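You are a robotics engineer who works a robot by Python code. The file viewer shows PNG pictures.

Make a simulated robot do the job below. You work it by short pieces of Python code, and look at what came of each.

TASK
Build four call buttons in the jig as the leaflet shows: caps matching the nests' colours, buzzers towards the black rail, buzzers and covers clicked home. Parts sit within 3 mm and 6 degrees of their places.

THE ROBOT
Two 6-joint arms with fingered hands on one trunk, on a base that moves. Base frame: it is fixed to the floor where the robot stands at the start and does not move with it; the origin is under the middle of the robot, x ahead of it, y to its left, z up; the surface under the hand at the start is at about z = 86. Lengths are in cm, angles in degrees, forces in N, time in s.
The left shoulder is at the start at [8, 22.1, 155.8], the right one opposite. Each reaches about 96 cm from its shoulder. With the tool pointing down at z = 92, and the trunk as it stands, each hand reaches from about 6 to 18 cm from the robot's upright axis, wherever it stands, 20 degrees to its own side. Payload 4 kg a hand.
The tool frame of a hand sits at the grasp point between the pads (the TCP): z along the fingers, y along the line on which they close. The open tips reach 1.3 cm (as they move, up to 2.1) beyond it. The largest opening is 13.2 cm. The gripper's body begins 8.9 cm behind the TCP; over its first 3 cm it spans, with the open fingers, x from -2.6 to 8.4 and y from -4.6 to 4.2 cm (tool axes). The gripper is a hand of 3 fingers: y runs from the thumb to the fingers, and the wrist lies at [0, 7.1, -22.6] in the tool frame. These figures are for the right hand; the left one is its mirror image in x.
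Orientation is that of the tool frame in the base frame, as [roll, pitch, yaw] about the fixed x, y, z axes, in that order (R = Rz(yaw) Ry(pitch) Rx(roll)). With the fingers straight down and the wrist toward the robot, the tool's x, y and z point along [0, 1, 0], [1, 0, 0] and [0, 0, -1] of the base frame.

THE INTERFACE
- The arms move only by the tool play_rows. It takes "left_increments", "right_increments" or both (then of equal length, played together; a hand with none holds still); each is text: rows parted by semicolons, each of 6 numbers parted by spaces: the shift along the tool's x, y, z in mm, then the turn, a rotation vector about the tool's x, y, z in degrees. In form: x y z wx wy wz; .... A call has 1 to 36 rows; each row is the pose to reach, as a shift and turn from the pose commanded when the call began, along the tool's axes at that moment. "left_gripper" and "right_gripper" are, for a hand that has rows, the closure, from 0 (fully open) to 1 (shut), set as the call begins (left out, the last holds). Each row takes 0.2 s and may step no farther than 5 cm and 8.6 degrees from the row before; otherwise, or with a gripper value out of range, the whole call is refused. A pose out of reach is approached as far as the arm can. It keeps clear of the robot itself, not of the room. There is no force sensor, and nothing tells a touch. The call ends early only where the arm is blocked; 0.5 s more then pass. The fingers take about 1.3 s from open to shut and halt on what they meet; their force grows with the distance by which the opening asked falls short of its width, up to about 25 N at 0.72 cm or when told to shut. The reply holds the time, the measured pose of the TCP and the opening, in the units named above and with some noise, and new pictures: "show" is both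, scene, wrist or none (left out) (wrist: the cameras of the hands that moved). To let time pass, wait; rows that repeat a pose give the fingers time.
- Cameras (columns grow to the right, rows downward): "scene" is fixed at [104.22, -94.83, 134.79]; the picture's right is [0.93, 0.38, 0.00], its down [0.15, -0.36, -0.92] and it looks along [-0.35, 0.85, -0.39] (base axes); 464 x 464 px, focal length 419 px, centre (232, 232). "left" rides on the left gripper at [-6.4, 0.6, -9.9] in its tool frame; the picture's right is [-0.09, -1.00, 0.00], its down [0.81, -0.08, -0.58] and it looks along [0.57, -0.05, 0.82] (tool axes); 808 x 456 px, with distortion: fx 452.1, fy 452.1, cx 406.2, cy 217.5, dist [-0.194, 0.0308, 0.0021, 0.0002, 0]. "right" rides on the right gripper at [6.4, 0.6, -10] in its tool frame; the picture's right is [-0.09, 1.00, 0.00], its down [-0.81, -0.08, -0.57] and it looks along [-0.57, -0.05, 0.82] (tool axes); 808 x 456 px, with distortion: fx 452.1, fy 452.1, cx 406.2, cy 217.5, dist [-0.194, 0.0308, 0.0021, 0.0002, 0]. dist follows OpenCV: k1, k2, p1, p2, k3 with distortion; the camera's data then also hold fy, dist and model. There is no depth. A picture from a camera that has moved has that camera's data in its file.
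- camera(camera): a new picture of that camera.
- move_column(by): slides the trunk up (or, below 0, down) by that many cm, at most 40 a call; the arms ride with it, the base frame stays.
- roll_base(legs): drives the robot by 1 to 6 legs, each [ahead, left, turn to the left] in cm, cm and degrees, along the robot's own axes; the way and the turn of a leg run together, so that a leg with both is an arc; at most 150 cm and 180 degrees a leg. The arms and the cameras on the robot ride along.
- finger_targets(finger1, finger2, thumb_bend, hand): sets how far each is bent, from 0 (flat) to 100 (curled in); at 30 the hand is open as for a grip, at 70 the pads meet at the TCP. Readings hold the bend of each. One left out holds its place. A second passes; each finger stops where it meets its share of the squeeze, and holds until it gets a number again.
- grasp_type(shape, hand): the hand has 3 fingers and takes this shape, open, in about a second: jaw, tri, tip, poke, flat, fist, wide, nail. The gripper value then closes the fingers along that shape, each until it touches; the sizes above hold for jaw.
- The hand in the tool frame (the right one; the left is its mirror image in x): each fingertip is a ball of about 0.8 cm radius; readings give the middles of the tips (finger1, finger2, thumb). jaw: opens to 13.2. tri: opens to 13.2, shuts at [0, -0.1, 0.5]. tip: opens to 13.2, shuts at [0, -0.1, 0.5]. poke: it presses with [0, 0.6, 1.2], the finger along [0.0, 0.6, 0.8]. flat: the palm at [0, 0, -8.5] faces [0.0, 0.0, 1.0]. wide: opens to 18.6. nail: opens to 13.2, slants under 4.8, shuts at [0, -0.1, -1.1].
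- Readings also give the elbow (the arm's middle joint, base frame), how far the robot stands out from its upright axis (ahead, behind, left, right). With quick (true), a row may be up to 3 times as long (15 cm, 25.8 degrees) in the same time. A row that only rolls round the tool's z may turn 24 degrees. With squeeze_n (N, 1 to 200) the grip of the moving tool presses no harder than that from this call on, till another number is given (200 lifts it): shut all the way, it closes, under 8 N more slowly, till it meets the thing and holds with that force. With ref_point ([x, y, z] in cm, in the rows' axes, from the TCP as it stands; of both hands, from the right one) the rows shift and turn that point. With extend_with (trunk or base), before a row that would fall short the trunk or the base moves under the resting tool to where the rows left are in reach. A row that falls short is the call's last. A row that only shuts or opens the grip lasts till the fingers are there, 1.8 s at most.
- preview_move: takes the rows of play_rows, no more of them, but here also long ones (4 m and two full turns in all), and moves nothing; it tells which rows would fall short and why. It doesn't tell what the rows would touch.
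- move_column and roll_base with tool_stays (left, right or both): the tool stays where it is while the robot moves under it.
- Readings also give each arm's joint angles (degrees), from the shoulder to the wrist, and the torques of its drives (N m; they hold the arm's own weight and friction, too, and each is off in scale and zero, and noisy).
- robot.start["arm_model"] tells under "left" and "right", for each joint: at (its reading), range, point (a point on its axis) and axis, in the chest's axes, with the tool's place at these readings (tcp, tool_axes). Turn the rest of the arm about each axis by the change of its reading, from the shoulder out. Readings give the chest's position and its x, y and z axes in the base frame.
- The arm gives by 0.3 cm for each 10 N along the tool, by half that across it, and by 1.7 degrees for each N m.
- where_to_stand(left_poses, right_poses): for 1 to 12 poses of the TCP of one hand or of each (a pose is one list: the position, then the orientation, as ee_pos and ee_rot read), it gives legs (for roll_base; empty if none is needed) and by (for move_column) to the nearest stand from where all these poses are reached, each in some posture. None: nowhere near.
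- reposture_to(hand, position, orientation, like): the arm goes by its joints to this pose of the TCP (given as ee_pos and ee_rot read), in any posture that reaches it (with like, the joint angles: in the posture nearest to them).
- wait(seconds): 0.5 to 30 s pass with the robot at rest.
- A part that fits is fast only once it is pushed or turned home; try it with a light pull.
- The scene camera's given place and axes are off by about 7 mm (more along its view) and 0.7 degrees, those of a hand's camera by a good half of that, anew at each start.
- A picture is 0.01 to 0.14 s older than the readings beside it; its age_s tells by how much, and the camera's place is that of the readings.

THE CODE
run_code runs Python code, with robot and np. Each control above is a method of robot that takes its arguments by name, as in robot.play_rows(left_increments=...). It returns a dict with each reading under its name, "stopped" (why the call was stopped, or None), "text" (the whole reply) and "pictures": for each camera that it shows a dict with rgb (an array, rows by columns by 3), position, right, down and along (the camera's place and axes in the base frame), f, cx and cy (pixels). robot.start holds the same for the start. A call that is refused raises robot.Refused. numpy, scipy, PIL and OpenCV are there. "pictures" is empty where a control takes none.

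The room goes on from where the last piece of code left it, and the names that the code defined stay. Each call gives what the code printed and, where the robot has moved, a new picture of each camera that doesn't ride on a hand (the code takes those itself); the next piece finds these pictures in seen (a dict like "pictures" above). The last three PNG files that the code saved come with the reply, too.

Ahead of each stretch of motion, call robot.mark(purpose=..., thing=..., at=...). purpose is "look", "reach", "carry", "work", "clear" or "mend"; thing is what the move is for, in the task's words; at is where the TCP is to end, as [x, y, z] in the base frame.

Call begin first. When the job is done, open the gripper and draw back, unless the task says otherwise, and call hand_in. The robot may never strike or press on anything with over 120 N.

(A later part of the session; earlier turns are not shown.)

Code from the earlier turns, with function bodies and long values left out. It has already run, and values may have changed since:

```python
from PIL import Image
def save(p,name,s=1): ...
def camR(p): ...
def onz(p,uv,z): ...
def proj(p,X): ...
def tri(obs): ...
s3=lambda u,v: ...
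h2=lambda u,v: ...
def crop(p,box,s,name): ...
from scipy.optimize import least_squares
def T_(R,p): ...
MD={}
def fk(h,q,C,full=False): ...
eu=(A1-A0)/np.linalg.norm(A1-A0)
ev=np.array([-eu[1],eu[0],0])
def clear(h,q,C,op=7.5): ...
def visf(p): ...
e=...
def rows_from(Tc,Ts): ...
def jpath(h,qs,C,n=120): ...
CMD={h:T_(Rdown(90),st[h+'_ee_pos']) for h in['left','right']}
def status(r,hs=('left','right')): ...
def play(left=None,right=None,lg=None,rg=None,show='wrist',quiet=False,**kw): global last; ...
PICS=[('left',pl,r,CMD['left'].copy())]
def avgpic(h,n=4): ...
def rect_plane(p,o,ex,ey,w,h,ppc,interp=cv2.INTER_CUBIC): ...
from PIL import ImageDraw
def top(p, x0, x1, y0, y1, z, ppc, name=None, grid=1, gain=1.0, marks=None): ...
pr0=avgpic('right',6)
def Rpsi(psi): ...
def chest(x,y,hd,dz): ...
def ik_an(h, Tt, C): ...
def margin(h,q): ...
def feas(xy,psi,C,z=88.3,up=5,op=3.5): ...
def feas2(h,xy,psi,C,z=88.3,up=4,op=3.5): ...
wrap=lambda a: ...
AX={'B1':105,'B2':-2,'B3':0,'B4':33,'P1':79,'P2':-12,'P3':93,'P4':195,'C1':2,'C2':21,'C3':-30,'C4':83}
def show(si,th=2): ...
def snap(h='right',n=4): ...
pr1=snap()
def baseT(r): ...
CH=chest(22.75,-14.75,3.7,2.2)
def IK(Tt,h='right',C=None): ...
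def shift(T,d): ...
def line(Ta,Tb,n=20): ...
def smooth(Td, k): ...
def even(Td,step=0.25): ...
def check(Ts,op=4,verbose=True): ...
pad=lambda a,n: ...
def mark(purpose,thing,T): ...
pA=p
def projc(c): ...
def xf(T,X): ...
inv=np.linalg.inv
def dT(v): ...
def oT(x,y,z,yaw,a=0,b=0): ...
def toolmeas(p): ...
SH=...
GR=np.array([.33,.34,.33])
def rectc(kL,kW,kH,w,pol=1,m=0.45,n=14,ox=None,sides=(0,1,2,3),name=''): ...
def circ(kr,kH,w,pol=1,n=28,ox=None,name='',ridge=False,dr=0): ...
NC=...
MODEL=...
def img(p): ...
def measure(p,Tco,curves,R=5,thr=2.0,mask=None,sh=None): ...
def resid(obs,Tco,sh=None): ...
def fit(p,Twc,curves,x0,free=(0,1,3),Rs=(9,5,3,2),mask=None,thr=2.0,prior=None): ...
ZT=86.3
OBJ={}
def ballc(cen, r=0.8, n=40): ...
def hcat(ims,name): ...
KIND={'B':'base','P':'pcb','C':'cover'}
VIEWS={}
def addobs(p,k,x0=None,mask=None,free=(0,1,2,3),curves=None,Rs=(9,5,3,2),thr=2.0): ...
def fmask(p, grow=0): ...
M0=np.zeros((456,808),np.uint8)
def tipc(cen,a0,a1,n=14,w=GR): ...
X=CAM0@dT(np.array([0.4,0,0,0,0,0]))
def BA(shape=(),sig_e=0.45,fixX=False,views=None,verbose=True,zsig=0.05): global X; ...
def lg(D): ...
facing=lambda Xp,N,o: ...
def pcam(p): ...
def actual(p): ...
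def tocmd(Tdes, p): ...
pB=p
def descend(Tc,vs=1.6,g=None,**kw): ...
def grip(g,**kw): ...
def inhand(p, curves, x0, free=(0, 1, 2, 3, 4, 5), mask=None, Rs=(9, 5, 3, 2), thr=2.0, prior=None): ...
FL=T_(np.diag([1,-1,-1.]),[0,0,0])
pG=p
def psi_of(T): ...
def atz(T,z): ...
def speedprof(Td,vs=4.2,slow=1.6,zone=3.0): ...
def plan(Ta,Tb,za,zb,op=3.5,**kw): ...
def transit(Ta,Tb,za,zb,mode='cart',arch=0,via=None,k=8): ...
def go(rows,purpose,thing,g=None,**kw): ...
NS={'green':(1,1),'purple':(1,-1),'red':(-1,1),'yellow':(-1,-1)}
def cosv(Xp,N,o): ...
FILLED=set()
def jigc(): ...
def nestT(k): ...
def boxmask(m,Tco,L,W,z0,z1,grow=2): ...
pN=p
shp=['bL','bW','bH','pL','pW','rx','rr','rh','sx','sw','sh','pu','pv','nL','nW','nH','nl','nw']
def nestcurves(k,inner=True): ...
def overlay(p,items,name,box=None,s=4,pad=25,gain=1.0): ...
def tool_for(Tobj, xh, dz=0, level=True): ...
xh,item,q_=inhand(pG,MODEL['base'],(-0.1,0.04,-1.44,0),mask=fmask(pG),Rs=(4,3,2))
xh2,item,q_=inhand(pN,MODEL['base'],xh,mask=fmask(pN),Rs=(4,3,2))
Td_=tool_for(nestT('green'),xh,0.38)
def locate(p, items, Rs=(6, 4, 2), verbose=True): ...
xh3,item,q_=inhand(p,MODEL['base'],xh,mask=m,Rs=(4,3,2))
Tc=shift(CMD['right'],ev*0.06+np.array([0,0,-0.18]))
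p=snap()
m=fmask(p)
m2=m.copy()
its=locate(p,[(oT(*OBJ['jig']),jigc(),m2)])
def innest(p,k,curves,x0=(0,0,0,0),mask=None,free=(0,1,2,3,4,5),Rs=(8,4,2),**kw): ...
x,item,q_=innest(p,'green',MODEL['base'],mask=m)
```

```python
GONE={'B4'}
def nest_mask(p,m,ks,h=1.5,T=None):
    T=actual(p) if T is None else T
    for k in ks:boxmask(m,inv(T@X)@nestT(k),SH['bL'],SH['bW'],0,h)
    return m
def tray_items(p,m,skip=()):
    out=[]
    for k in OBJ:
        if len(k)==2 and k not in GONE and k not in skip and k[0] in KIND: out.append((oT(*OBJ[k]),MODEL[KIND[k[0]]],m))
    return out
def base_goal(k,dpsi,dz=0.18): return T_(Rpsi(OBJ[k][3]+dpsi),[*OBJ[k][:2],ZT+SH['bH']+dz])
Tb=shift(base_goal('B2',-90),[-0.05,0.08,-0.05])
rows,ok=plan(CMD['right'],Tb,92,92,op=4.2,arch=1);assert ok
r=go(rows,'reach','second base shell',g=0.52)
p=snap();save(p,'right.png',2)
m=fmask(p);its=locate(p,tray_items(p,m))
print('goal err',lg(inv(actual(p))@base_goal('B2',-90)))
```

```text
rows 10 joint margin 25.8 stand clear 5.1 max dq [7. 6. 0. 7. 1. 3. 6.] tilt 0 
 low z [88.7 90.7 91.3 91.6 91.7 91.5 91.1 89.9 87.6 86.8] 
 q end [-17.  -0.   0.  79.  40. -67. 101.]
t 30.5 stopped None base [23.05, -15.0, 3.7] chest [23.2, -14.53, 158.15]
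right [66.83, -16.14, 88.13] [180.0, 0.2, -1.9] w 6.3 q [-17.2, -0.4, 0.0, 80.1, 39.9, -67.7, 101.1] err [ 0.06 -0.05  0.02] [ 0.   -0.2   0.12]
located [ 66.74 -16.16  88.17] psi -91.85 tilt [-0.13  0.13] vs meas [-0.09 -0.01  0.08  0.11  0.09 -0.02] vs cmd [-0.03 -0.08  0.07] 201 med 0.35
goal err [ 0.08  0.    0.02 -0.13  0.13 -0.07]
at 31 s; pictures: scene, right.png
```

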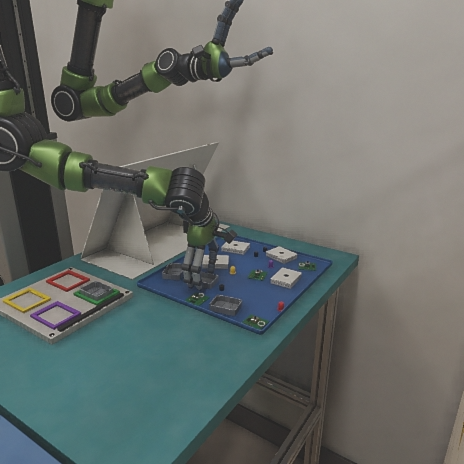

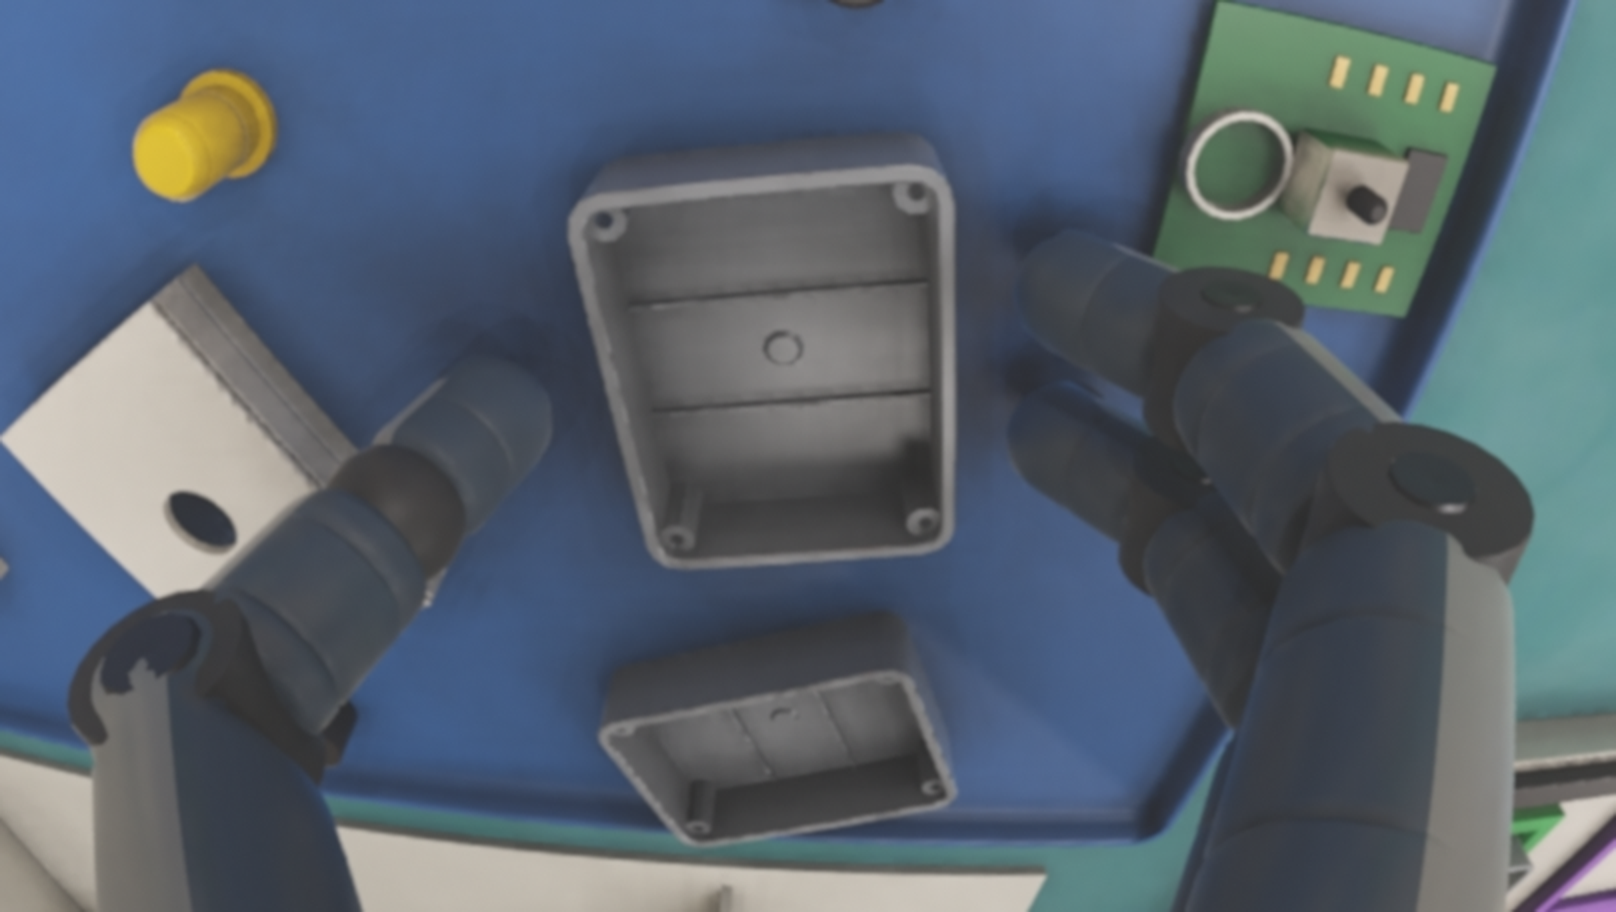

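```python
for k in ['B1','B2','P1']:addobs(p,k,mask=m,Rs=(3,2),free=(0,1,3))
r=grip(1,squeeze_n=10);GONE.add('B2')
p=snap();m=fmask(p);xh,item,q_=inhand(p,MODEL['base'],(-0.0,0.04,-1.55,0),mask=m);print(xh,q_)
OFFN=np.array([0,0.05,0.13])
Tb=shift(tool_for(nestT('red'),xh,1.1),-OFFN)
rows,ok=plan(CMD['right'],Tb,92.3,92.3,arch=0.7,via=[T_(Rpsi(-98),[52,-28,92.3])]);assert ok and q_[2]>0.85
r=go(rows,'carry','second base shell to the red nest')
p=snap();save(p,'right.png',2)
def nest_view(p,xh,held='base',h=1.5):
    m=fmask(p);xh2,item,q_=inhand(p,MODEL[held],xh,mask=m,Rs=(4,3,2));print('in hand',xh2,q_)
    if held=='base':boxmask(m,item[0],SH['bL'],SH['bW'],0,SH['bH'])
    nest_mask(p,m,FILLED,h)
    its=locate(p,[(oT(*OBJ['jig']),jigc(),m)]);return xh2,its+[item],m
xh2,its,m=nest_view(p,xh);print('base in nest',lg(inv(nestT('red'))@actual(p)@FL@oT(*xh)))
```

```text
t 32.1 stopped None base [23.05, -15.0, 3.7] chest [23.2, -14.53, 158.15]
right [66.82, -16.15, 88.12] [180.0, 0.2, -1.9] w 4.23 q [-17.2, -0.4, 0.0, 80.1, 39.9, -67.7, 101.1] err [ 0.05 -0.06  0.01] [ 0.   -0.2   0.12]
[[1.19, 2.93, 0.5], [-1.18, 2.96, 0.44], [-0.04, -2.87, 0.39]] [57.0, 57.0, 57.0]
[ 0.11  0.07 -1.53 -0.28  0.44 -0.62] (45, 0.12, 1.0)
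rows 12 joint margin 17.8 stand clear 2.3 max dq [4. 6. 0. 7. 1. 3. 3.] tilt 0 
 low z [87.7 90.1 91.2 91.5 91.6 91.7 91.7 91.5 91.3 91.1 89.7 88.8] 
 q end [  4. -48.   0. 114.  44. -65.  82.]
t 35.8 stopped None base [23.05, -15.0, 3.7] chest [22.91, -14.71, 158.13]
right [38.24, -29.31, 90.21] [-180.0, 0.1, -11.8] w 4.25 q [5.0, -47.9, 0.0, 114.0, 44.1, -65.4, 81.7] err [-0.13 -0.    0.08] [ 0.   -0.1   0.08]
in hand [ 0.06  0.04 -1.47  0.08 -0.38  1.49] (42, 0.16, 0.95)
located [ 38.25 -29.42  90.28] psi -101.96 tilt [-0.06  0.08] vs meas [-0.05  0.07  0.01  0.02  0.    0.18] vs cmd [-0.12 -0.11  0.15] 65 med 0.18
base in nest [-0.09 -0.18  1.12  0.5  -0.55 -0.24]
at 36 s; pictures: scene, right.png
```

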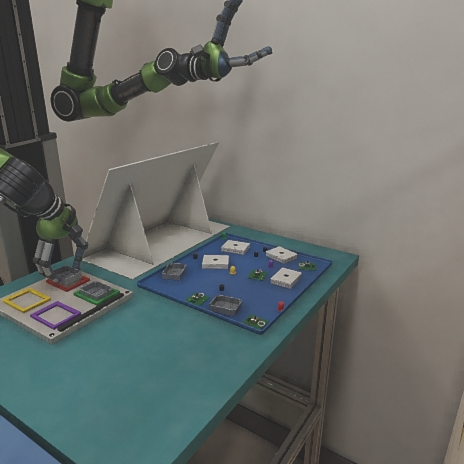

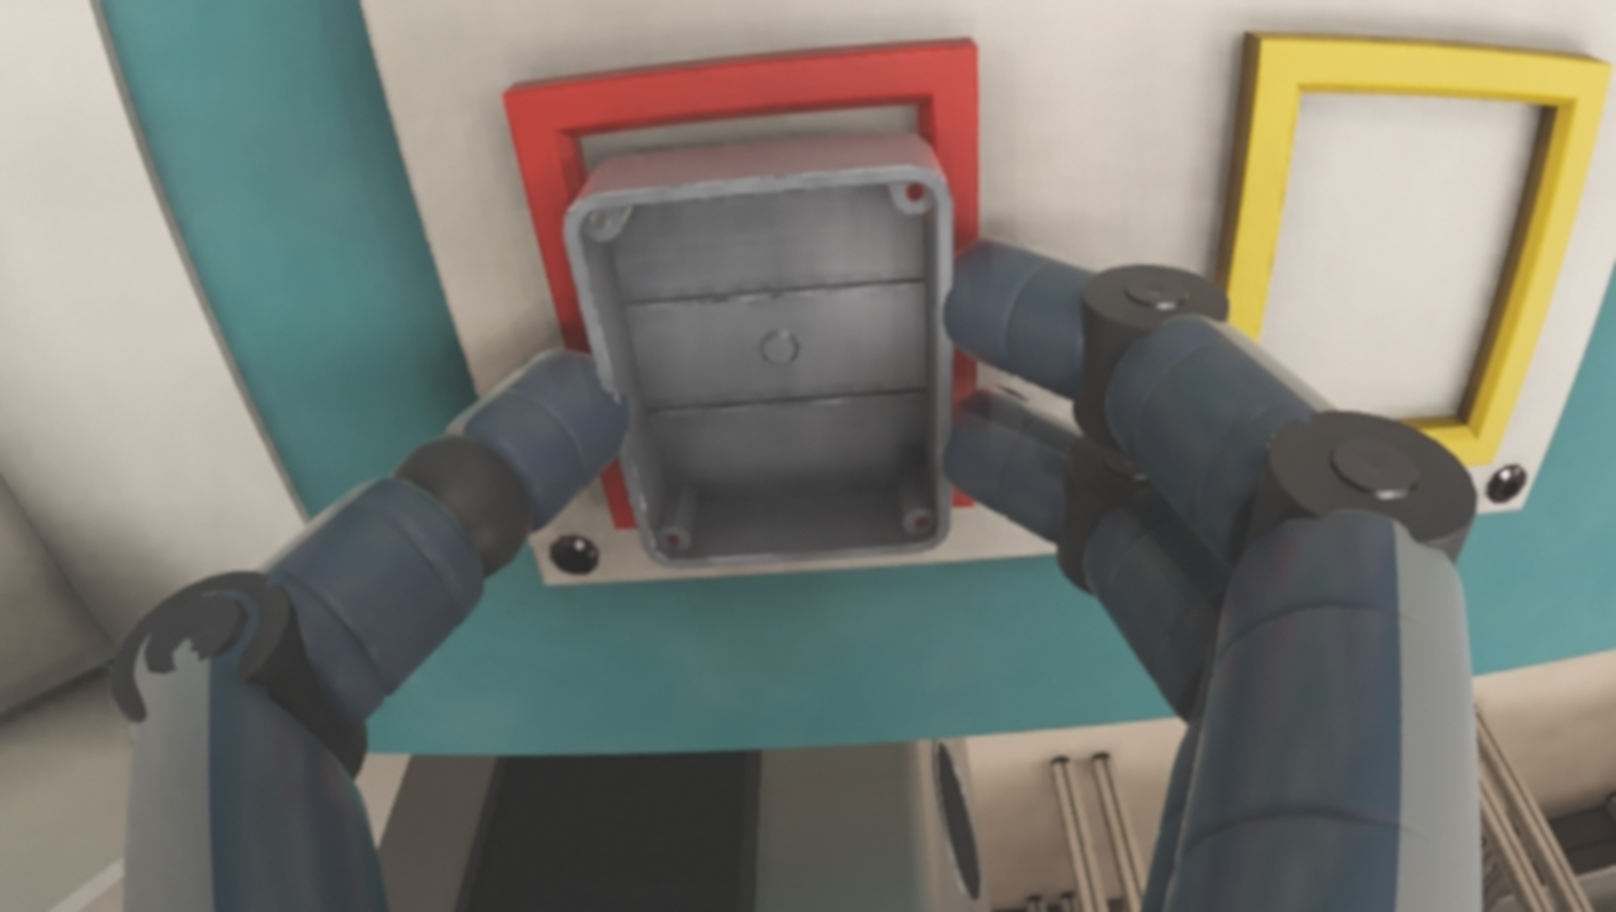

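```python
def set_down(Tdes,p,purpose,thing,pre=0.55):
    Tc=tocmd(Tdes,p);mark(purpose,thing,Tc);z0=CMD['right'][2,3];z1=Tc[2,3]
    zs=[z0-0.15*(z0-z1)]+list(np.linspace(z0-0.15*(z0-z1),z1,max(2,int(np.ceil((z0-z1)/pre)))+1)[1:])
    return play(right=[atz(Tc,z) for z in zs],show=None)
def place_base(k,xh,p,g=0.53,rot=0):
    To=nestT(k)@oT(0,0,0,rot)
    set_down(tool_for(To,xh,0.22),p,'carry','base shell into the %s nest'%k)
    p=snap();xh2,its,m=nest_view(p,xh);e=lg(inv(To)@actual(p)@FL@oT(*xh));print('base in nest',e)
    if np.abs(e[:2]).max()>0.17 or e[2]>0.45: save(p,'right.png',2);print('not released');return p
    mark('clear','base shell in the %s nest'%k,CMD['right']);grip(g);FILLED.add(k)
    p=snap();save(p,'right.png',2);m=fmask(p);m2=nest_mask(p,m.copy(),FILLED,1.7)
    locate(p,[(oT(*OBJ['jig']),jigc(),m2)])
    x,item,q_=innest(p,k,MODEL['base'],mask=m);print('seated',x,q_);return p
addobs(p,'jig',mask=m,curves=jigc(),Rs=(3,2),free=(0,1,3))
p=place_base('red',xh,p)
```

```text
t 36.9 stopped None base [23.05, -15.0, 3.7] chest [22.94, -14.68, 158.11]
right [38.47, -29.11, 89.24] [-180.0, -0.1, -11.9] w 4.24 q [1.8, -47.0, 0.0, 112.3, 44.6, -62.7, 83.4] err [-0.02  0.03  0.01] [0.06 0.02 0.42]
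in hand [ 0.15  0.06 -1.49 -0.27  0.19 -2.65] (31, 0.17, 0.94)
located [ 38.46 -29.22  89.48] psi -101.98 tilt [-0.02 -0.06] vs meas [-0.06  0.1  -0.11 -0.03 -0.    0.13] vs cmd [-0.03 -0.07  0.24] 60 med 0.12
base in nest [ 0.08  0.06  0.32  0.37 -0.62 -0.26]
t 38.1 stopped None base [23.05, -15.0, 3.7] chest [22.99, -14.69, 158.1]
right [38.47, -29.12, 89.3] [-180.0, 0.0, -11.5] w 6.27 q [1.8, -46.9, 0.0, 112.1, 44.6, -63.0, 82.9] err [-0.02  0.02  0.07] [ 0.07 -0.08  0.02]
[[1.22, 3.97, 0.45], [-1.21, 4.04, 0.46], [-0.01, -4.0, 0.42]] [51.0, 50.0, 51.0]
located [ 38.45 -29.22  89.36] psi -101.49 tilt [-0.08 -0.03] vs meas [-0.01  0.05 -0.04 -0.01 -0.01  0.08] vs cmd [-0.04 -0.07  0.13] 69 med 0.18
seated [-0.06  0.04 -0.04 -0.6   0.03 -1.25] (45, 0.27, 0.91)
at 38 s; pictures: scene, right.png
```

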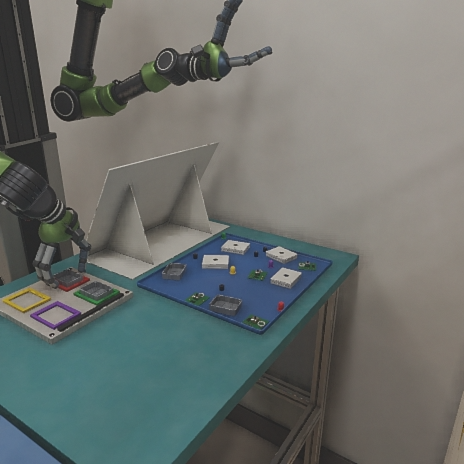

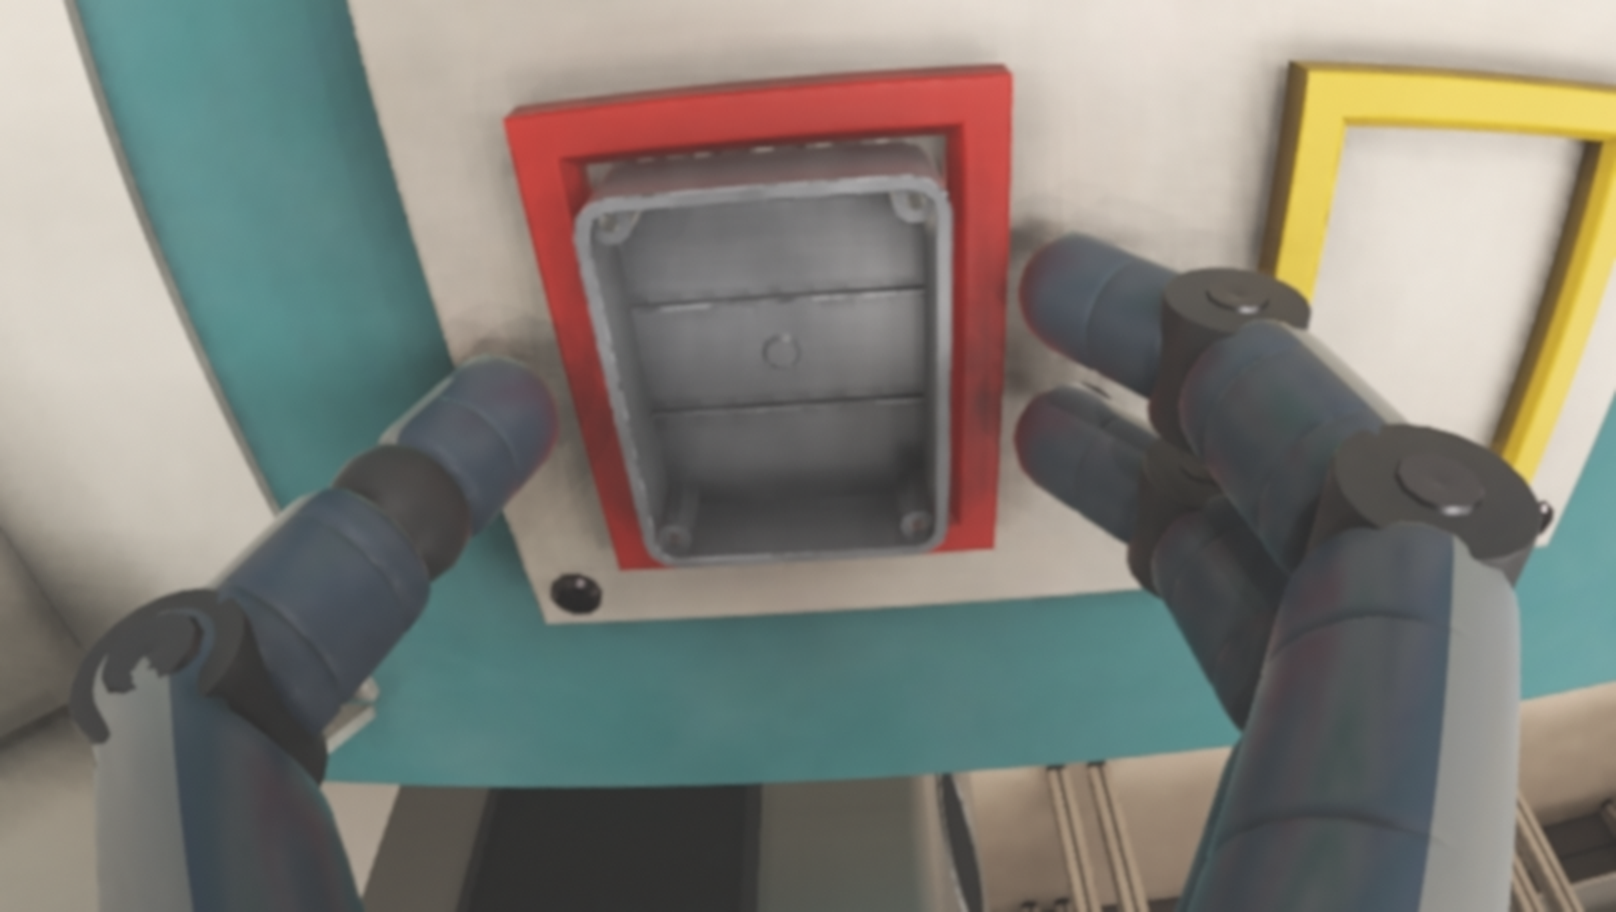

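```python
def probe(xy,psis,z=89.4,op=3.8,C=None):
    C=CH if C is None else C
    for ps in psis:
        o=[]
        for zz in(z,z+3):
            q=ik_an('right',T_(Rpsi(ps),[xy[0],xy[1],zz]),C)
            o.append('  none' if q is None else ' q %s m %.0f cl %.1f'%(np.delete(q,2).round(),margin('right',q),clear('right',q,C,op)))
        print(' psi',ps,*o)
print('B1');probe(OBJ['B1'],[-79,101,11,191],88.2,4.6)
print('B3');probe(OBJ['B3'],[-90,90,180],88.2,4.2)
for k in NS:print(k,nestT(k)[:2,3]);probe(nestT(k)[:2,3],[-102,78,-12,168])
print('stand corner',onz(pcam(pN),h2(228,345),86.55)@np.c_[eu,ev],onz(pcam(pN),h2(507,866),86.55)@np.c_[eu,ev])
```

```text
B1
 psi -79  q [-24.  -9.  89.  41. -72.  96.] m 29 cl 4.9  q [-24. -10.  95.  40. -76.  99.] m 31 cl 5.3
 psi 101  q [ -45.    1.   78.  -32. -104.  -54.] m 11 cl -1.7  q [ -45.   -0.   85.  -32. -109.  -56.] m 6 cl -0.3
 psi 11  q [ -31.    5.   73.   16. -115.   25.] m -0 cl 1.9  q [ -31.    4.   80.   17. -121.   27.] m -6 cl 2.4
 psi 191  q [ -42.  -14.   93.  -29.  -49. -132.] m 30 cl -2.1  q [ -42.  -15.   99.  -27.  -53. -135.] m 32 cl -1.7
B3
 psi -90  q [ -3.  12.  65.  41. -76.  86.] m 21 cl 9.4  q [ -3.  10.  72.  40. -80.  90.] m 23 cl 9.4
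 psi 90  q [-20.  19.  55. -36. -92. -62.] m 18 cl 7.4  q [-20.  17.  63. -36. -97. -66.] m 18 cl 7.3
 psi 180  q [ -14.    3.   76.  -17.  -42. -153.] m 19 cl 6.8  q [ -14.    1.   83.  -16.  -47. -155.] m 17 cl 7.1
green [ 48.24 -31.28]
 psi -102  q [ 11. -33. 108.  41. -76.  83.] m 33 cl 5.3  q [ 11. -35. 114.  41. -79.  86.] m 31 cl 5.5
 psi 78  q [ -30.  -24.  103.  -28. -108.  -46.] m 7 cl -1.5  q [ -30.  -25.  109.  -29. -112.  -48.] m 3 cl -1.1
 psi -12  q [  -5.  -21.  101.   15. -117.   23.] m -2 cl 3.1  q [  -5.  -22.  107.   15. -122.   24.] m -7 cl 3.3
 psi 168  q [ -31.  -38.  110.  -38.  -49. -113.] m 28 cl 4.6  q [ -31.  -40.  116.  -36.  -52. -116.] m 26 cl 5.0
purple [ 46.13 -41.21]
 psi -102  q [ 47. -30. 106.  33. -99.  57.] m 16 cl 14.8  q [  47.  -31.  112.   34. -102.   59.] m 13 cl 14.9
 psi 78  q [ -3. -32. 107. -37. -91. -66.] m 24 cl 7.0  q [ -3. -34. 113. -37. -94. -69.] m 21 cl 7.1
 psi -12  q [  21.  -23.  102.   -4. -119.   -6.] m -4 cl 11.8  q [  21.  -24.  108.   -4. -124.   -6.] m -9 cl 11.9
 psi 168  q [ 30. -43. 111.  18. -31. 153.] m 19 cl 12.8  q [ 30. -45. 117.  17. -35. 155.] m 17 cl 13.1
red [ 38.49 -29.21]
 psi -102  q [  3. -47. 112.  45. -63.  83.] m 19 cl 4.4  q [  3. -49. 118.  43. -66.  86.] m 17 cl 4.4
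 psi 78  q [ -57.  -32.  107.  -12. -114.  -18.] m 1 cl -0.4  q [ -57.  -33.  113.  -12. -118.  -19.] m -3 cl 0.8
 psi -12  q [ -19.  -34.  108.   23. -108.   35.] m 7 cl 1.0  q [ -19.  -35.  114.   23. -112.   37.] m 3 cl 1.0
 psi 168  q [-91. -42. 111. -38. -84. -64.] m 16 cl 5.5  q [-91. -44. 117. -38. -87. -67.] m 16 cl 5.5
yellow [ 36.38 -39.14]
 psi -102  q [  78.  -40.  110.   18. -107.   27.] m 8 cl 13.6  q [  78.  -41.  116.   18. -111.   28.] m 4 cl 14.2
 psi 78  q [-32. -44. 112. -26. -98. -39.] m 17 cl 8.3  q [ -32.  -46.  118.  -26. -102.  -41.] m 13 cl 8.9
 psi -12  q [  25.  -37.  109.   -7. -112.  -10.] m 3 cl 11.0  q [  25.  -39.  115.   -7. -116.  -10.] m -1 cl 11.0
 psi 168  q [156. -49. 112.  24. -95.  35.] m -49 cl 8.0  q [156. -52. 118.  25. -99.  37.] m -49 cl 9.2
stand corner [ 53.32 -10.31] [ 34.59 -10.08]
at 38 s; pictures: none, as the robot has not moved
```

```python
U0,UT,U1,V0,V1,TOP=34.2,49.1,53.5,-10.5,31,112.5
G=base_goal('B1',-180,0.15);Tb=shift(G,[0,0.08,-0.07])
rows,ok=plan(CMD['right'],Tb,92,92,op=4.6,arch=0.7,via=[T_(Rpsi(-95),[52,-28,92.3])]);assert ok
r=go(rows,'reach','third base shell',g=0.43)
p=snap();save(p,'right.png',2)
m=fmask(p);its=locate(p,tray_items(p,m))
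print('goal err',lg(inv(actual(p))@G))
```

```text
rows 11 joint margin 18.6 stand clear 2.2 max dq [6. 6. 0. 6. 1. 4. 3.] tilt 0 
 low z [88.8 90.7 91.1 91.4 91.6 91.6 91.3 91.  89.8 87.6 86.8] 
 q end [-24.  -9.   0.  88.  41. -72.  96.]
t 41.4 stopped None base [23.05, -15.0, 3.7] chest [23.09, -14.59, 157.96]
right [58.43, -14.93, 88.06] [179.9, 0.1, 10.8] w 7.38 q [-24.0, -8.9, 0.0, 88.9, 40.4, -71.7, 96.4] err [-0.05 -0.02  0.  ] [-0.1  -0.1   0.31]
located [ 58.52 -15.05  88.23] psi -79.08 tilt [-0.05 -0.09] vs meas [ 0.04  0.1  -0.1   0.03  0.05 -0.07] vs cmd [ 0.04 -0.14  0.17] 56 med 0.23
goal err [-0.03 -0.07  0.1   0.07  0.06 -0.19]
at 41 s; pictures: scene, right.png
```

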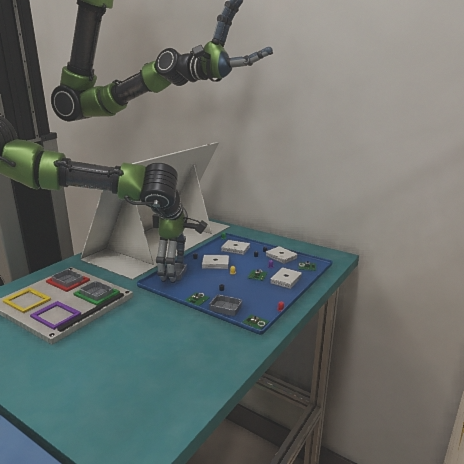

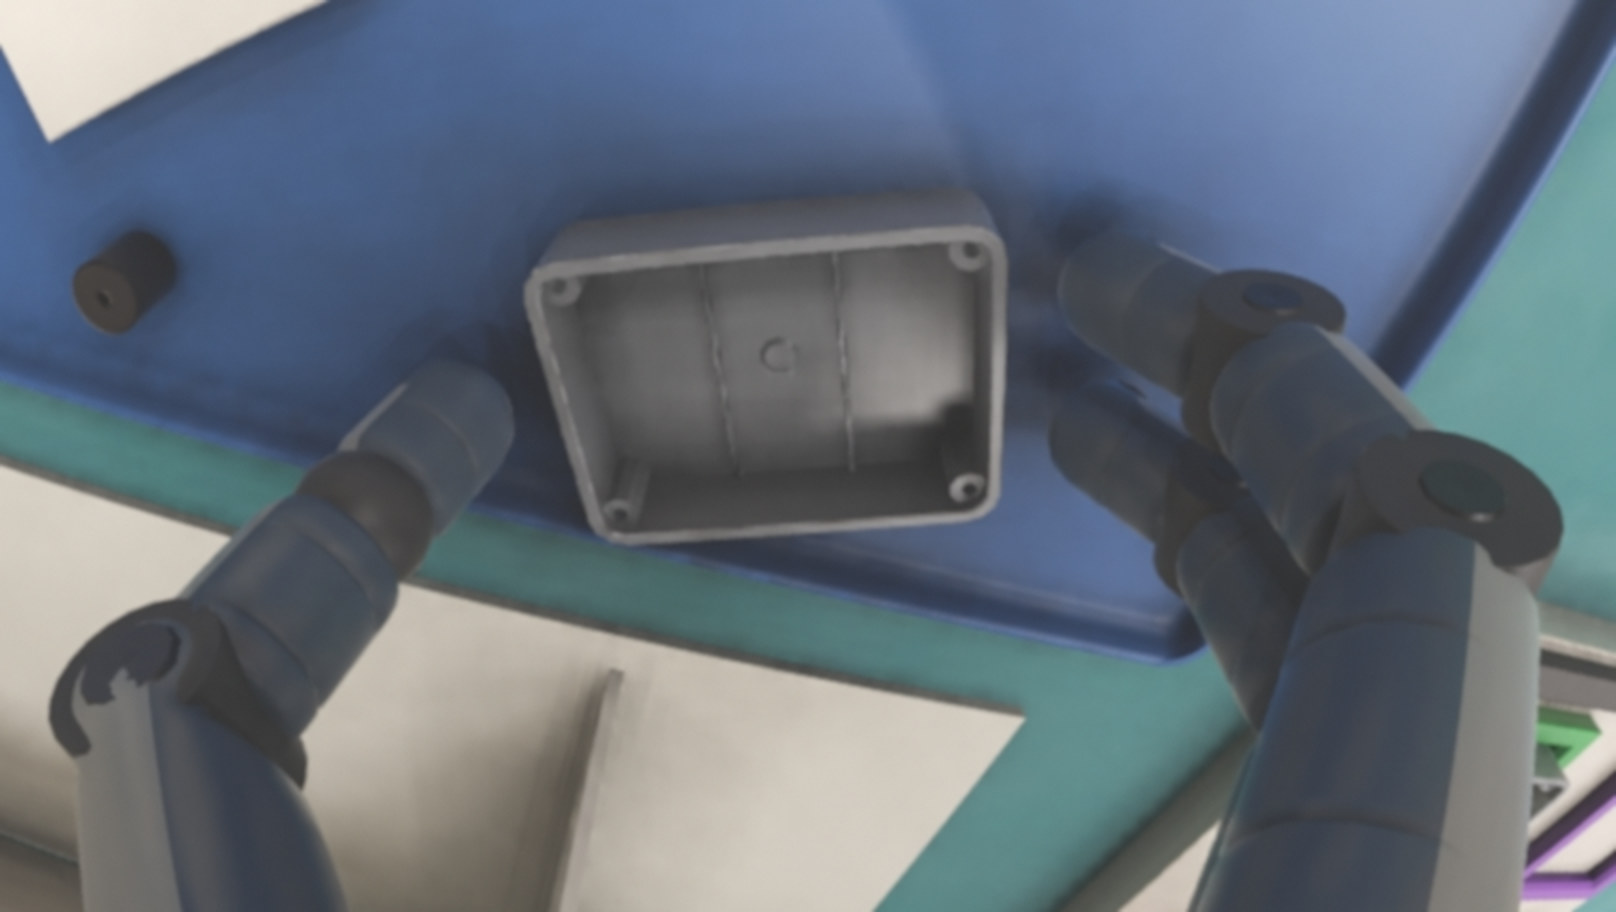

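```python
pZ4=p
xh,item,q_=inhand(p,MODEL['base'],(0,0,-1.55,90),mask=m,free=(0,1,2,3));print(xh,q_)
Tc=shift(CMD['right'],[0,0,min(0,xh[2]+1.50)])
r=play(right=[Tc],rg=1,show=None,squeeze_n=10)
if r['right_width']>5.9: r=grip(1)
print(r['right_fingertips']);GONE.add('B1')
p=snap();m=fmask(p);xh,item,q_=inhand(p,MODEL['base'],(-0.0,0.04,-1.5,90),mask=m);print(xh,q_);overlay(p,[item],'a.png',s=3)
To=nestT('purple')@oT(0,0,0,0);print(psi_of(tool_for(To,xh,1.1)))
Tb=shift(tool_for(To,xh,1.1),-np.array([-0.05,-0.03,0.13]))
rows,ok=plan(CMD['right'],Tb,92.6,92.6,op=4,arch=0.7,via=[T_(Rpsi(-115),[57,-30,92.6])])
```

```text
[-0.03  0.07 -1.58 90.05  0.    0.  ] (56, 0.15, 1.0)
t 42.8 stopped None base [23.05, -15.0, 3.7] chest [23.1, -14.58, 157.96]
right [58.34, -14.93, 87.99] [179.9, 0.2, 10.8] w 5.59 q [-24.0, -9.0, 0.0, 88.8, 40.4, -71.6, 96.3] err [-0.14 -0.02  0.01] [-0.1  -0.2   0.31]
[[1.17, 3.67, 0.5], [-1.14, 3.73, 0.57], [-0.02, -3.62, 0.31]]
[ 0.01  0.04 -1.48 90.09  0.28 -0.96] (40, 0.12, 1.0)
167.90745514735804
rows 19 joint margin 17.5 stand clear 4.9 max dq [6. 3. 0. 5. 3. 4. 5.] tilt 0 
 low z [87.6 90.  91.5 91.6 91.8 91.9 92.  92.  92.  92.  91.9 91.9 91.8 91.7 91.6 91.5 91.3 89.6 88.8] 
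 q end [ 30. -43.   0. 113.  17. -32. 154.]
at 43 s; pictures: scene, a.png
```

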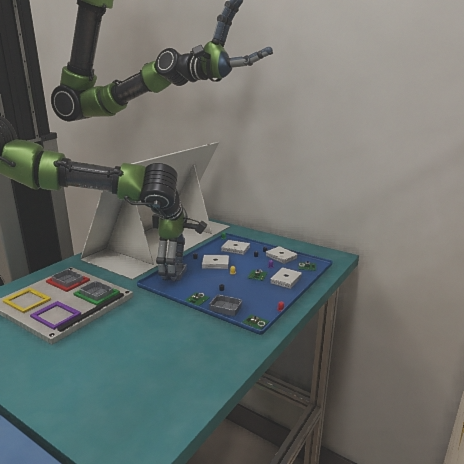

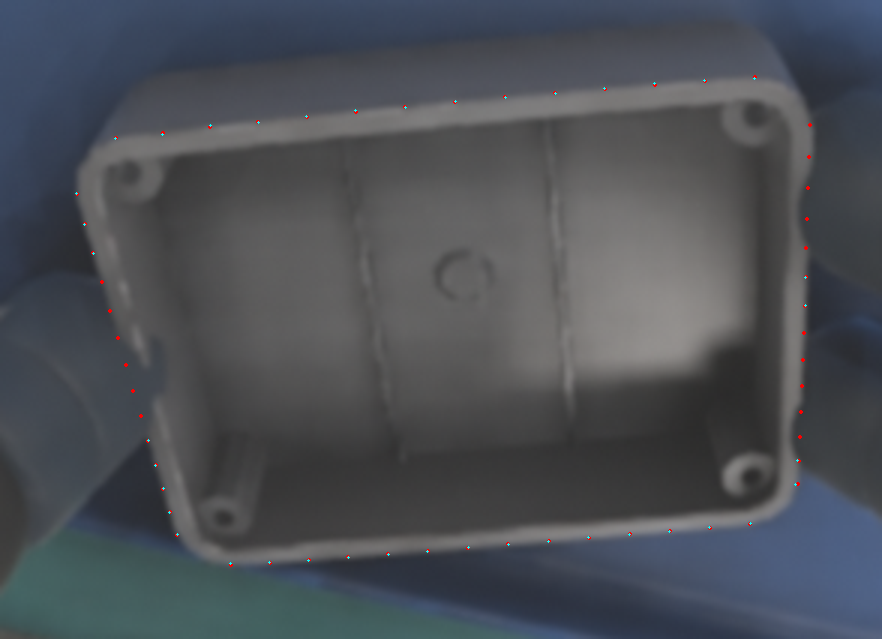

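```python
assert ok
r=go(rows,'carry','third base shell to the purple nest')
p=snap();save(p,'a.png',2)
xh2,its,m=nest_view(p,xh);e=lg(inv(To)@actual(p)@FL@oT(*xh));print('base in nest',e)
addobs(p,'jig',mask=m,curves=jigc(),Rs=(3,2),free=(0,1,3))
if np.abs(xh2[:3]-xh[:3]).max()<0.2 and np.abs(e[:2]).max()<0.8: p=place_base('purple',xh,p,g=0.47)
```

```text
Traceback (most recent call last):
  File "code39", line 3, in <module>
    r=go(rows,'carry','third base shell to the purple nest')
  File "code28", line 19, in go
    assert 'every row is in reach' in pv,pv
           ^^^^^^^^^^^^^^^^^^^^^^^^^^^^^
AssertionError: right hand would fall short: row 13, 14, 15, 16, 17, 18, 19 (row 13: the arm would meet the robot's body; short by 1.2 cm and 6.0 degrees; no clear posture reaches the last pose from here; it does with the base 10.0 cm ahead and 0.0 to the left; it does with the tool turned by [-13.0, -8.0, 0.0] degrees about the base axes; with extend_with the robot looks for a place from which the rows are in reach)
right fingertips at the last pose, as now bent (base frame): [[42.2, -41.6, 89.6], [42.7, -39.2, 89.6], [49.6, -41.9, 89.8]]
at 43 s; pictures: scene
```

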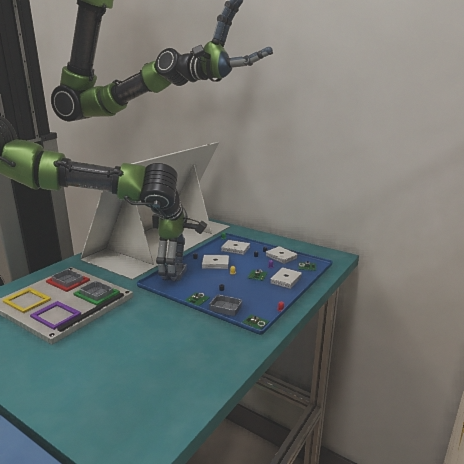

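```python
import re
def pvq(qs):
    Ts=[fk('right',q,CH) for q in qs];t=robot.preview_move(right_increments=rows_from(CMD['right'],Ts))['text']
    if 'every row' in t:return None,''
    return int(re.search(r'row (\d+)',t).group(1))-1,re.search(r'\(row \d+: ([^;]*)',t).group(1)
qc=IK(CMD['right']);BND=[]
for j2 in(-10,-20,-28,-34,-40,-46,-52):
    qa=np.array([-10,j2,0,75-j2*0.9,30,-70,90.])
    qs=[qc+(qa-qc)*t for t in np.linspace(0.2,1,5)]+[qa+np.array([3*i,0,0,0,0,0,0]) for i in range(1,32)]
    i,why=pvq(qs)
    if i is None:print(j2,'free');continue
    el=(inv(CH)@np.r_[fk('right',qs[i],CH,True)[1][3],1])[:3];print(j2,'first bad',i,qs[i][0],why,'elbow in chest',el);BND.append((j2,qs[i][0]))
```

```text
-10 free
-20 free
-28 first bad 14 20.0 the arm would meet the robot's body elbow in chest [ -5.83 -17.17 -34.89]
-34 first bad 13 17.0 the arm would meet the robot's body elbow in chest [ -9.48 -16.83 -33.22]
-40 first bad 13 17.0 the arm would meet the robot's body elbow in chest [-12.72 -15.84 -31.18]
-46 first bad 13 17.0 the arm would meet the robot's body elbow in chest [-15.73 -14.93 -28.81]
-52 first bad 13 17.0 the arm would meet the robot's body elbow in chest [-18.49 -14.08 -26.12]
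at 43 s; pictures: scene
```

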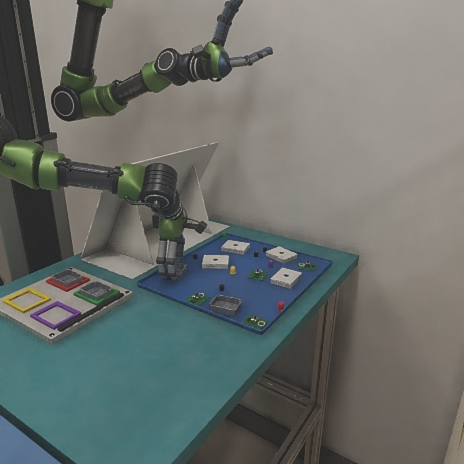

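```python
def margin(h,q):
    r=MD[h]['rng'];mg=np.minimum(q-r[:,0],r[:,1]-q);mg[2]=99;mg[3]=min((q[3]-2)/3,147-q[3])
    return min(mg.min(),max(16-q[0],q[1]+21)) if h=='right' else mg.min()
for pp,uv,z,n in[(pZ4,h2(104,298),ZT+1.2,'Z4'),(pA,h2(733,437),ZT+1.2,'Z1'),(pB,h2(653,548),ZT+1.2,'Z1'),(pG,h2(640,712),ZT+1.2,'Z1'),(pA,h2(103,116),ZT+1.2,'Z2'),(pA,h2(5,30),ZT+1.2,'Z3'),(pA,h2(440,342),ZT+1.7,'yel'),(pB,h2(258,428),ZT+1.7,'yel'),(pA,h2(1127,27),ZT+1.7,'red'),(pG,h2(1365,45),ZT+1.7,'red'),(pA,h2(33,289),ZT+1.5,'C1'),(pB,h2(139,554),ZT+1.5,'C2'),(pG,h2(60,690),ZT+1.5,'C2')]:
    print(n,onz(pcam(pp),uv,z))
print('Z1',tri([(pcam(pA),h2(733,437)),(pcam(pG),h2(640,712))]),'C2',tri([(pcam(pB),h2(139,554)),(pcam(pG),h2(60,690)),(pcam(PICS[11][1]),h2(201,521))]))
# scene camera correction from known points
S3=avgpic('scene',6);crop(S3,(130,220,340,340),7,'a.png')
kn=[(oT(*OBJ['P1'])[:3,3]+[0,0,1.2],(470,530)),(oT(*OBJ['P2'])[:3,3]+[0,0,1.2],(880,690)),(oT(*OBJ['P3'])[:3,3]+[0,0,1.2],(897,358))]
for Xw,uv in kn:print(Xw,onz(S3,((uv[0]+.5)/7-.5+130,(uv[1]+.5)/7-.5+220),Xw[2]))
```

```text
Z4 [59.3  -5.13 87.83]
Z1 [ 72.23 -17.66  87.83]
Z1 [ 72.26 -17.69  87.83]
Z1 [ 72.34 -17.68  87.83]
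Z2 [73.74  2.09 87.83]
Z3 [75.05  5.86 87.83]
yel [71.67 -9.11 88.33]
yel [71.77 -9.2  88.33]
red [ 86.96 -20.42  88.33]
red [ 86.88 -20.38  88.33]
C1 [67.29  3.99 88.13]
C2 [66.02 -6.41 88.13]
C2 [66.17 -6.46 88.13]
Z1 (array([ 72.11, -17.72,  87.65]), [array([0.3, 0.1]), array([-0.4, -0.1])]) C2 (array([65.57, -6.22, 87.82]), [array([-0.3,  0.2]), array([0.1, 0. ]), array([ 0.2, -0.3])])
[ 68.84 -23.85  87.82] [ 67.86 -26.11  87.82]
[ 83.49 -27.42  87.85] [ 82.27 -29.41  87.85]
[77.57 -8.11 87.81] [ 76.26 -10.57  87.81]
at 43 s; pictures: a.png
```

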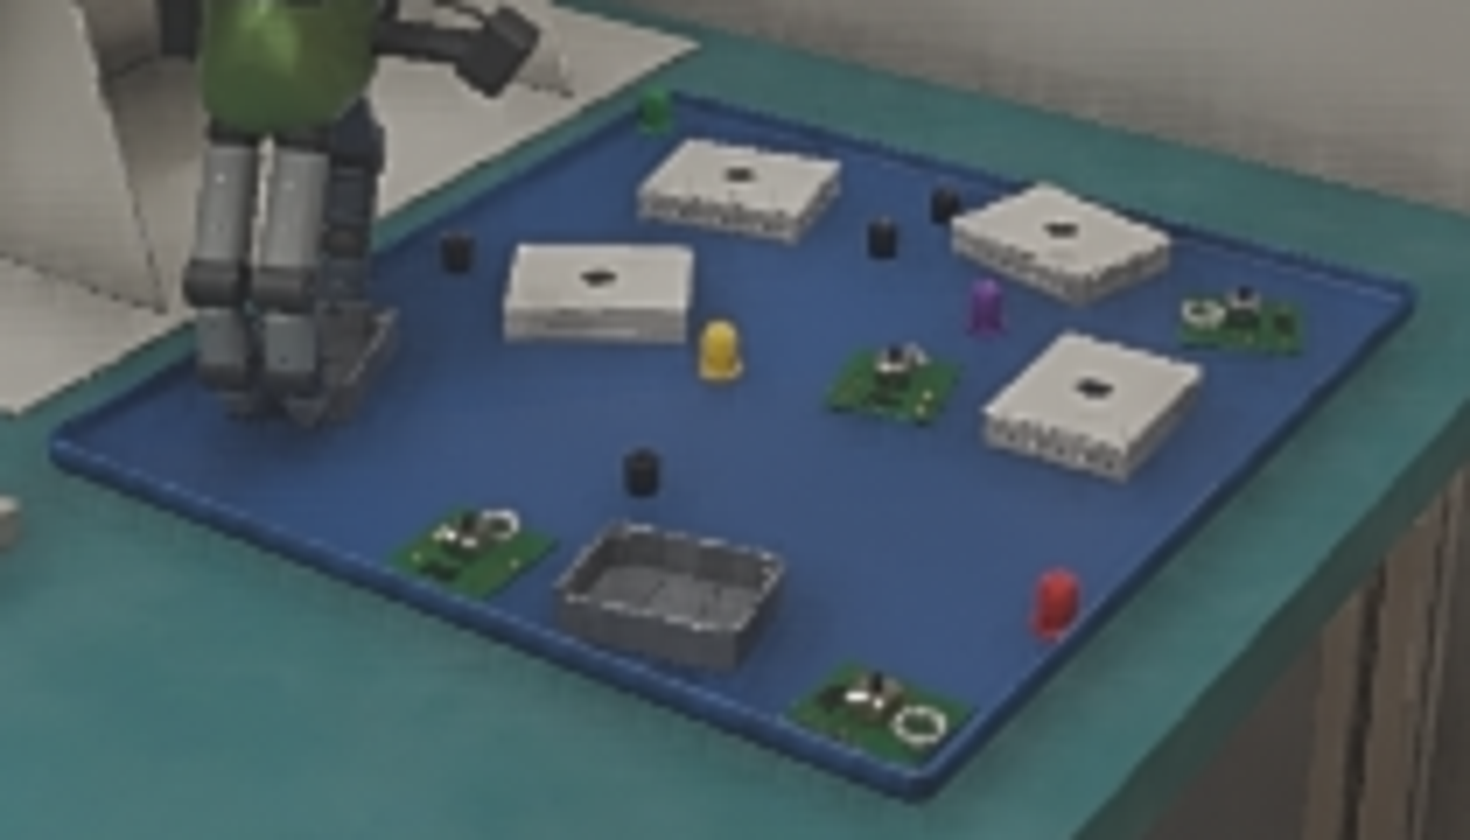

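```python
s7=lambda u,v:((u+.5)/7-.5+130,(v+.5)/7-.5+220)
kn=[([72.1,-17.72,87.15],s7(642,472)),([59.4,-5.3,87.15],s7(456,252)),([73.6,2.3,87.15],s7(882,238)),([65.57,-6.22,87.82],s7(598,277)),([67.0,4.3,87.82],s7(739,175)),([68.84,-23.85,86.78],s7(472,548)),([77.57,-8.11,86.78],s7(893,383)),([83.49,-27.42,86.78],s7(880,710)),([86.9,-20.4,87.4],s7(1056,603)),([71.7,-9.1,87.4],s7(719,351))]
for k,uv in[('red',(204,838)),('yellow',(81,897)),('green',(290,878)),('purple',(168,942))]:kn.append((nestT(k)[:3,3]+[0,0,.55],s3(*uv)))
Ts0=T_(camR(S3),S3['position'])
def scam(v,S_=None):
    T=Ts0@dT(v);q=dict(S3 if S_ is None else S_);q.update(position=T[:3,3],right=T[:3,0],down=T[:3,1],along=T[:3,2]);return q
s=least_squares(lambda v:np.r_[(proj(scam(v),[a for a,b in kn])-[b for a,b in kn]).ravel()/0.4,v/0.7],np.zeros(6));SV=s.x;print(SV,np.abs(s.fun).max())
Sc=scam(SV)
POS={'Z1':(72.1,-17.72),'Z4':(59.4,-5.3),'C2':(65.57,-6.22)}
for n,uv,z in[('C1',(739,175),87.82),('C3',(1060,229),87.82),('C4',(1094,387),87.82),('P4',(1240,322),86.78),('Z2',(882,238),87.15),('Z3',(946,205),87.15),('pur',(986,308),87.4),('grn',(655,110),87.4),('red',(1056,603),87.4),('yel',(719,351),87.4)]:
    POS[n]=tuple(onz(Sc,s7(*uv),z)[:2]);print(n,np.round(POS[n],1))
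for k in['B3','P1','P2','P3']:POS[k]=tuple(OBJ[k][:2])
top(Sc,52,94,-32,16,87.8,24,'a.png',2,1.5)
def f3(xy,ps,C,z,op):
    cl=99
    for zz in(z,z+3.5):
        q=ik_an('right',T_(Rpsi(ps),[xy[0],xy[1],zz]),C)
        if q is None or margin('right',q)<2:return -99
        cl=min(cl,clear('right',q,C,op))
    return cl
def report(s_,th=1.5):
    C=chest(*s_);o=[]
    for k in['B3','P1','P2','P3','P4','C1','C2','C3','C4']:
        o.append(k+':'+''.join('+' if f3(POS[k],AX[k]+d,C,88,3.5 if k[0]!='P' else 2)>th else '-' for d in(-90,90,0,180)))
    for k in['Z1','Z2','Z3','Z4','red','yel','pur','grn']:
        o.append(k+':'+'%d/%d'%(sum(f3(POS[k],ps,C,88,2)>th for ps in(-140,-120,-100,-80,-60,-40)),sum(f3(POS[k],ps,C,88,2)>th for ps in(50,70,90,110,130,150))))
    o.append('|')
    for k in NS:o.append(k[0]+':'+''.join('+' if f3(nestT(k)[:2,3],ps,C,89.4,3.5)>th else '-' for ps in(-102,78,-12,168)))
    print(s_,*o)
for s_ in[(22.75,-14.75,3.7,2.2),(22.75,-14.75,-4,2.2),(22.75,-14.75,-7,2.2),(25,-15,-7,2.2),(26,-15,-12,2.2),(26,-16,-20,2.2),(26,-16,-5,2.2),(26,-17,3,2.2),(26,-17,10,2.2),(22,-17,10,2.2),(20,-17,3.7,2.2),(26,-15,3.7,-3)]:report(s_)
```

```text
[ 0.55 -0.23 -0.32  0.33  0.93  0.22] 2.321558298516493
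C1 [67.1  4.2]
C3 [80.2  4.1]
C4 [84.7 -7.8]
P4 [87.9  0.9]
Z2 [73.8  2.2]
Z3 [75.1  6. ]
pur [79.3 -2.6]
grn [61.1 10.1]
red [ 86.9 -20.8]
yel [71.5 -9.3]
(22.75, -14.75, 3.7, 2.2) B3:++-+ P1:-+++ P2:+--+ P3:-+-+ P4:---- C1:+--- C2:+--- C3:---- C4:-+-- Z1:6/5 Z2:3/0 Z3:1/0 Z4:0/0 red:3/1 yel:5/4 pur:2/0 grn:2/0 | g:+--+ p:-+-- r:+--+ y:-+--
(22.75, -14.75, -4, 2.2) B3:++-+ P1:-+++ P2:+--+ P3:-+-+ P4:---- C1:+--- C2:++-- C3:---- C4:---- Z1:6/6 Z2:2/0 Z3:0/0 Z4:0/0 red:1/0 yel:6/2 pur:1/0 grn:1/0 | g:+--+ p:-+-- r:+--+ y:-+--
(22.75, -14.75, -7, 2.2) B3:++-+ P1:-+++ P2:+--+ P3:-+-- P4:---- C1:+--+ C2:++-- C3:---- C4:---- Z1:6/5 Z2:1/0 Z3:0/0 Z4:0/0 red:0/0 yel:5/2 pur:0/0 grn:1/0 | g:+--+ p:-+-- r:+--+ y:-+-+
(25, -15, -7, 2.2) B3:++-+ P1:-+++ P2:+--+ P3:-+-+ P4:---- C1:+--- C2:+++- C3:---- C4:---- Z1:6/6 Z2:2/0 Z3:0/0 Z4:0/0 red:1/0 yel:5/2 pur:1/0 grn:2/0 | g:+--+ p:-+-- r:+--+ y:-+--
(26, -15, -12, 2.2) B3:++-+ P1:-+++ P2:+--+ P3:-+-+ P4:---- C1:+--+ C2:++-- C3:---- C4:---- Z1:6/6 Z2:1/0 Z3:0/0 Z4:0/0 red:1/0 yel:5/2 pur:0/0 grn:1/0 | g:+--+ p:-+-- r:+--+ y:-+-+
(26, -16, -20, 2.2) B3:+--+ P1:++++ P2:---+ P3:---- P4:---- C1:---- C2:+--- C3:---- C4:---- Z1:5/3 Z2:0/0 Z3:0/0 Z4:0/0 red:0/0 yel:4/1 pur:0/0 grn:0/0 | g:+--+ p:++-+ r:+--+ y:-+-+
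(26, -16, -5, 2.2) B3:++-+ P1:-+++ P2:+--+ P3:-+-+ P4:---- C1:+--- C2:+++- C3:---- C4:---- Z1:6/5 Z2:2/0 Z3:0/0 Z4:0/0 red:2/1 yel:5/3 pur:1/0 grn:2/0 | g:+--+ p:-+-- r:+--+ y:-+--
(26, -17, 3, 2.2) B3:++-+ P1:-+++ P2:++-+ P3:-+-+ P4:---- C1:+--- C2:+--- C3:---- C4:-+-+ Z1:6/5 Z2:4/0 Z3:3/0 Z4:3/0 red:4/2 yel:5/5 pur:3/0 grn:3/0 | g:+--+ p:-+-- r:+--- y:-+--
(26, -17, 10, 2.2) B3:++-+ P1:-+++ P2:++++ P3:-+++ P4:---- C1:+--- C2:+--- C3:+--- C4:-+-+ Z1:6/4 Z2:5/1 Z3:4/0 Z4:3/0 red:5/3 yel:5/3 pur:4/1 grn:2/0 | g:---+ p:-+-- r:---- y:-+--
(22, -17, 10, 2.2) B3:++-+ P1:-+++ P2:++-+ P3:-+-+ P4:---- C1:+--- C2:+--- C3:---- C4:-+-- Z1:6/5 Z2:3/0 Z3:3/0 Z4:0/0 red:3/2 yel:5/5 pur:2/0 grn:2/0 | g:+--+ p:-+-- r:+--+ y:-+--
(20, -17, 3.7, 2.2) B3:++-+ P1:-+++ P2:+--+ P3:-+-+ P4:---- C1:+--+ C2:++-- C3:---- C4:---- Z1:6/6 Z2:1/0 Z3:0/0 Z4:0/0 red:1/0 yel:5/2 pur:0/0 grn:1/0 | g:+--+ p:-+-- r:+--+ y:-+-+
(26, -15, 3.7, -3) B3:++-+ P1:-+-+ P2:++-+ P3:-+++ P4:--+- C1:-++- C2:+--- C3:+--- C4:-+-+ Z1:6/3 Z2:3/3 Z3:3/1 Z4:0/0 red:6/5 yel:5/0 pur:5/3 grn:0/0 | g:+--+ p:-+-- r:+--- y:----
at 43 s; pictures: a.png
```

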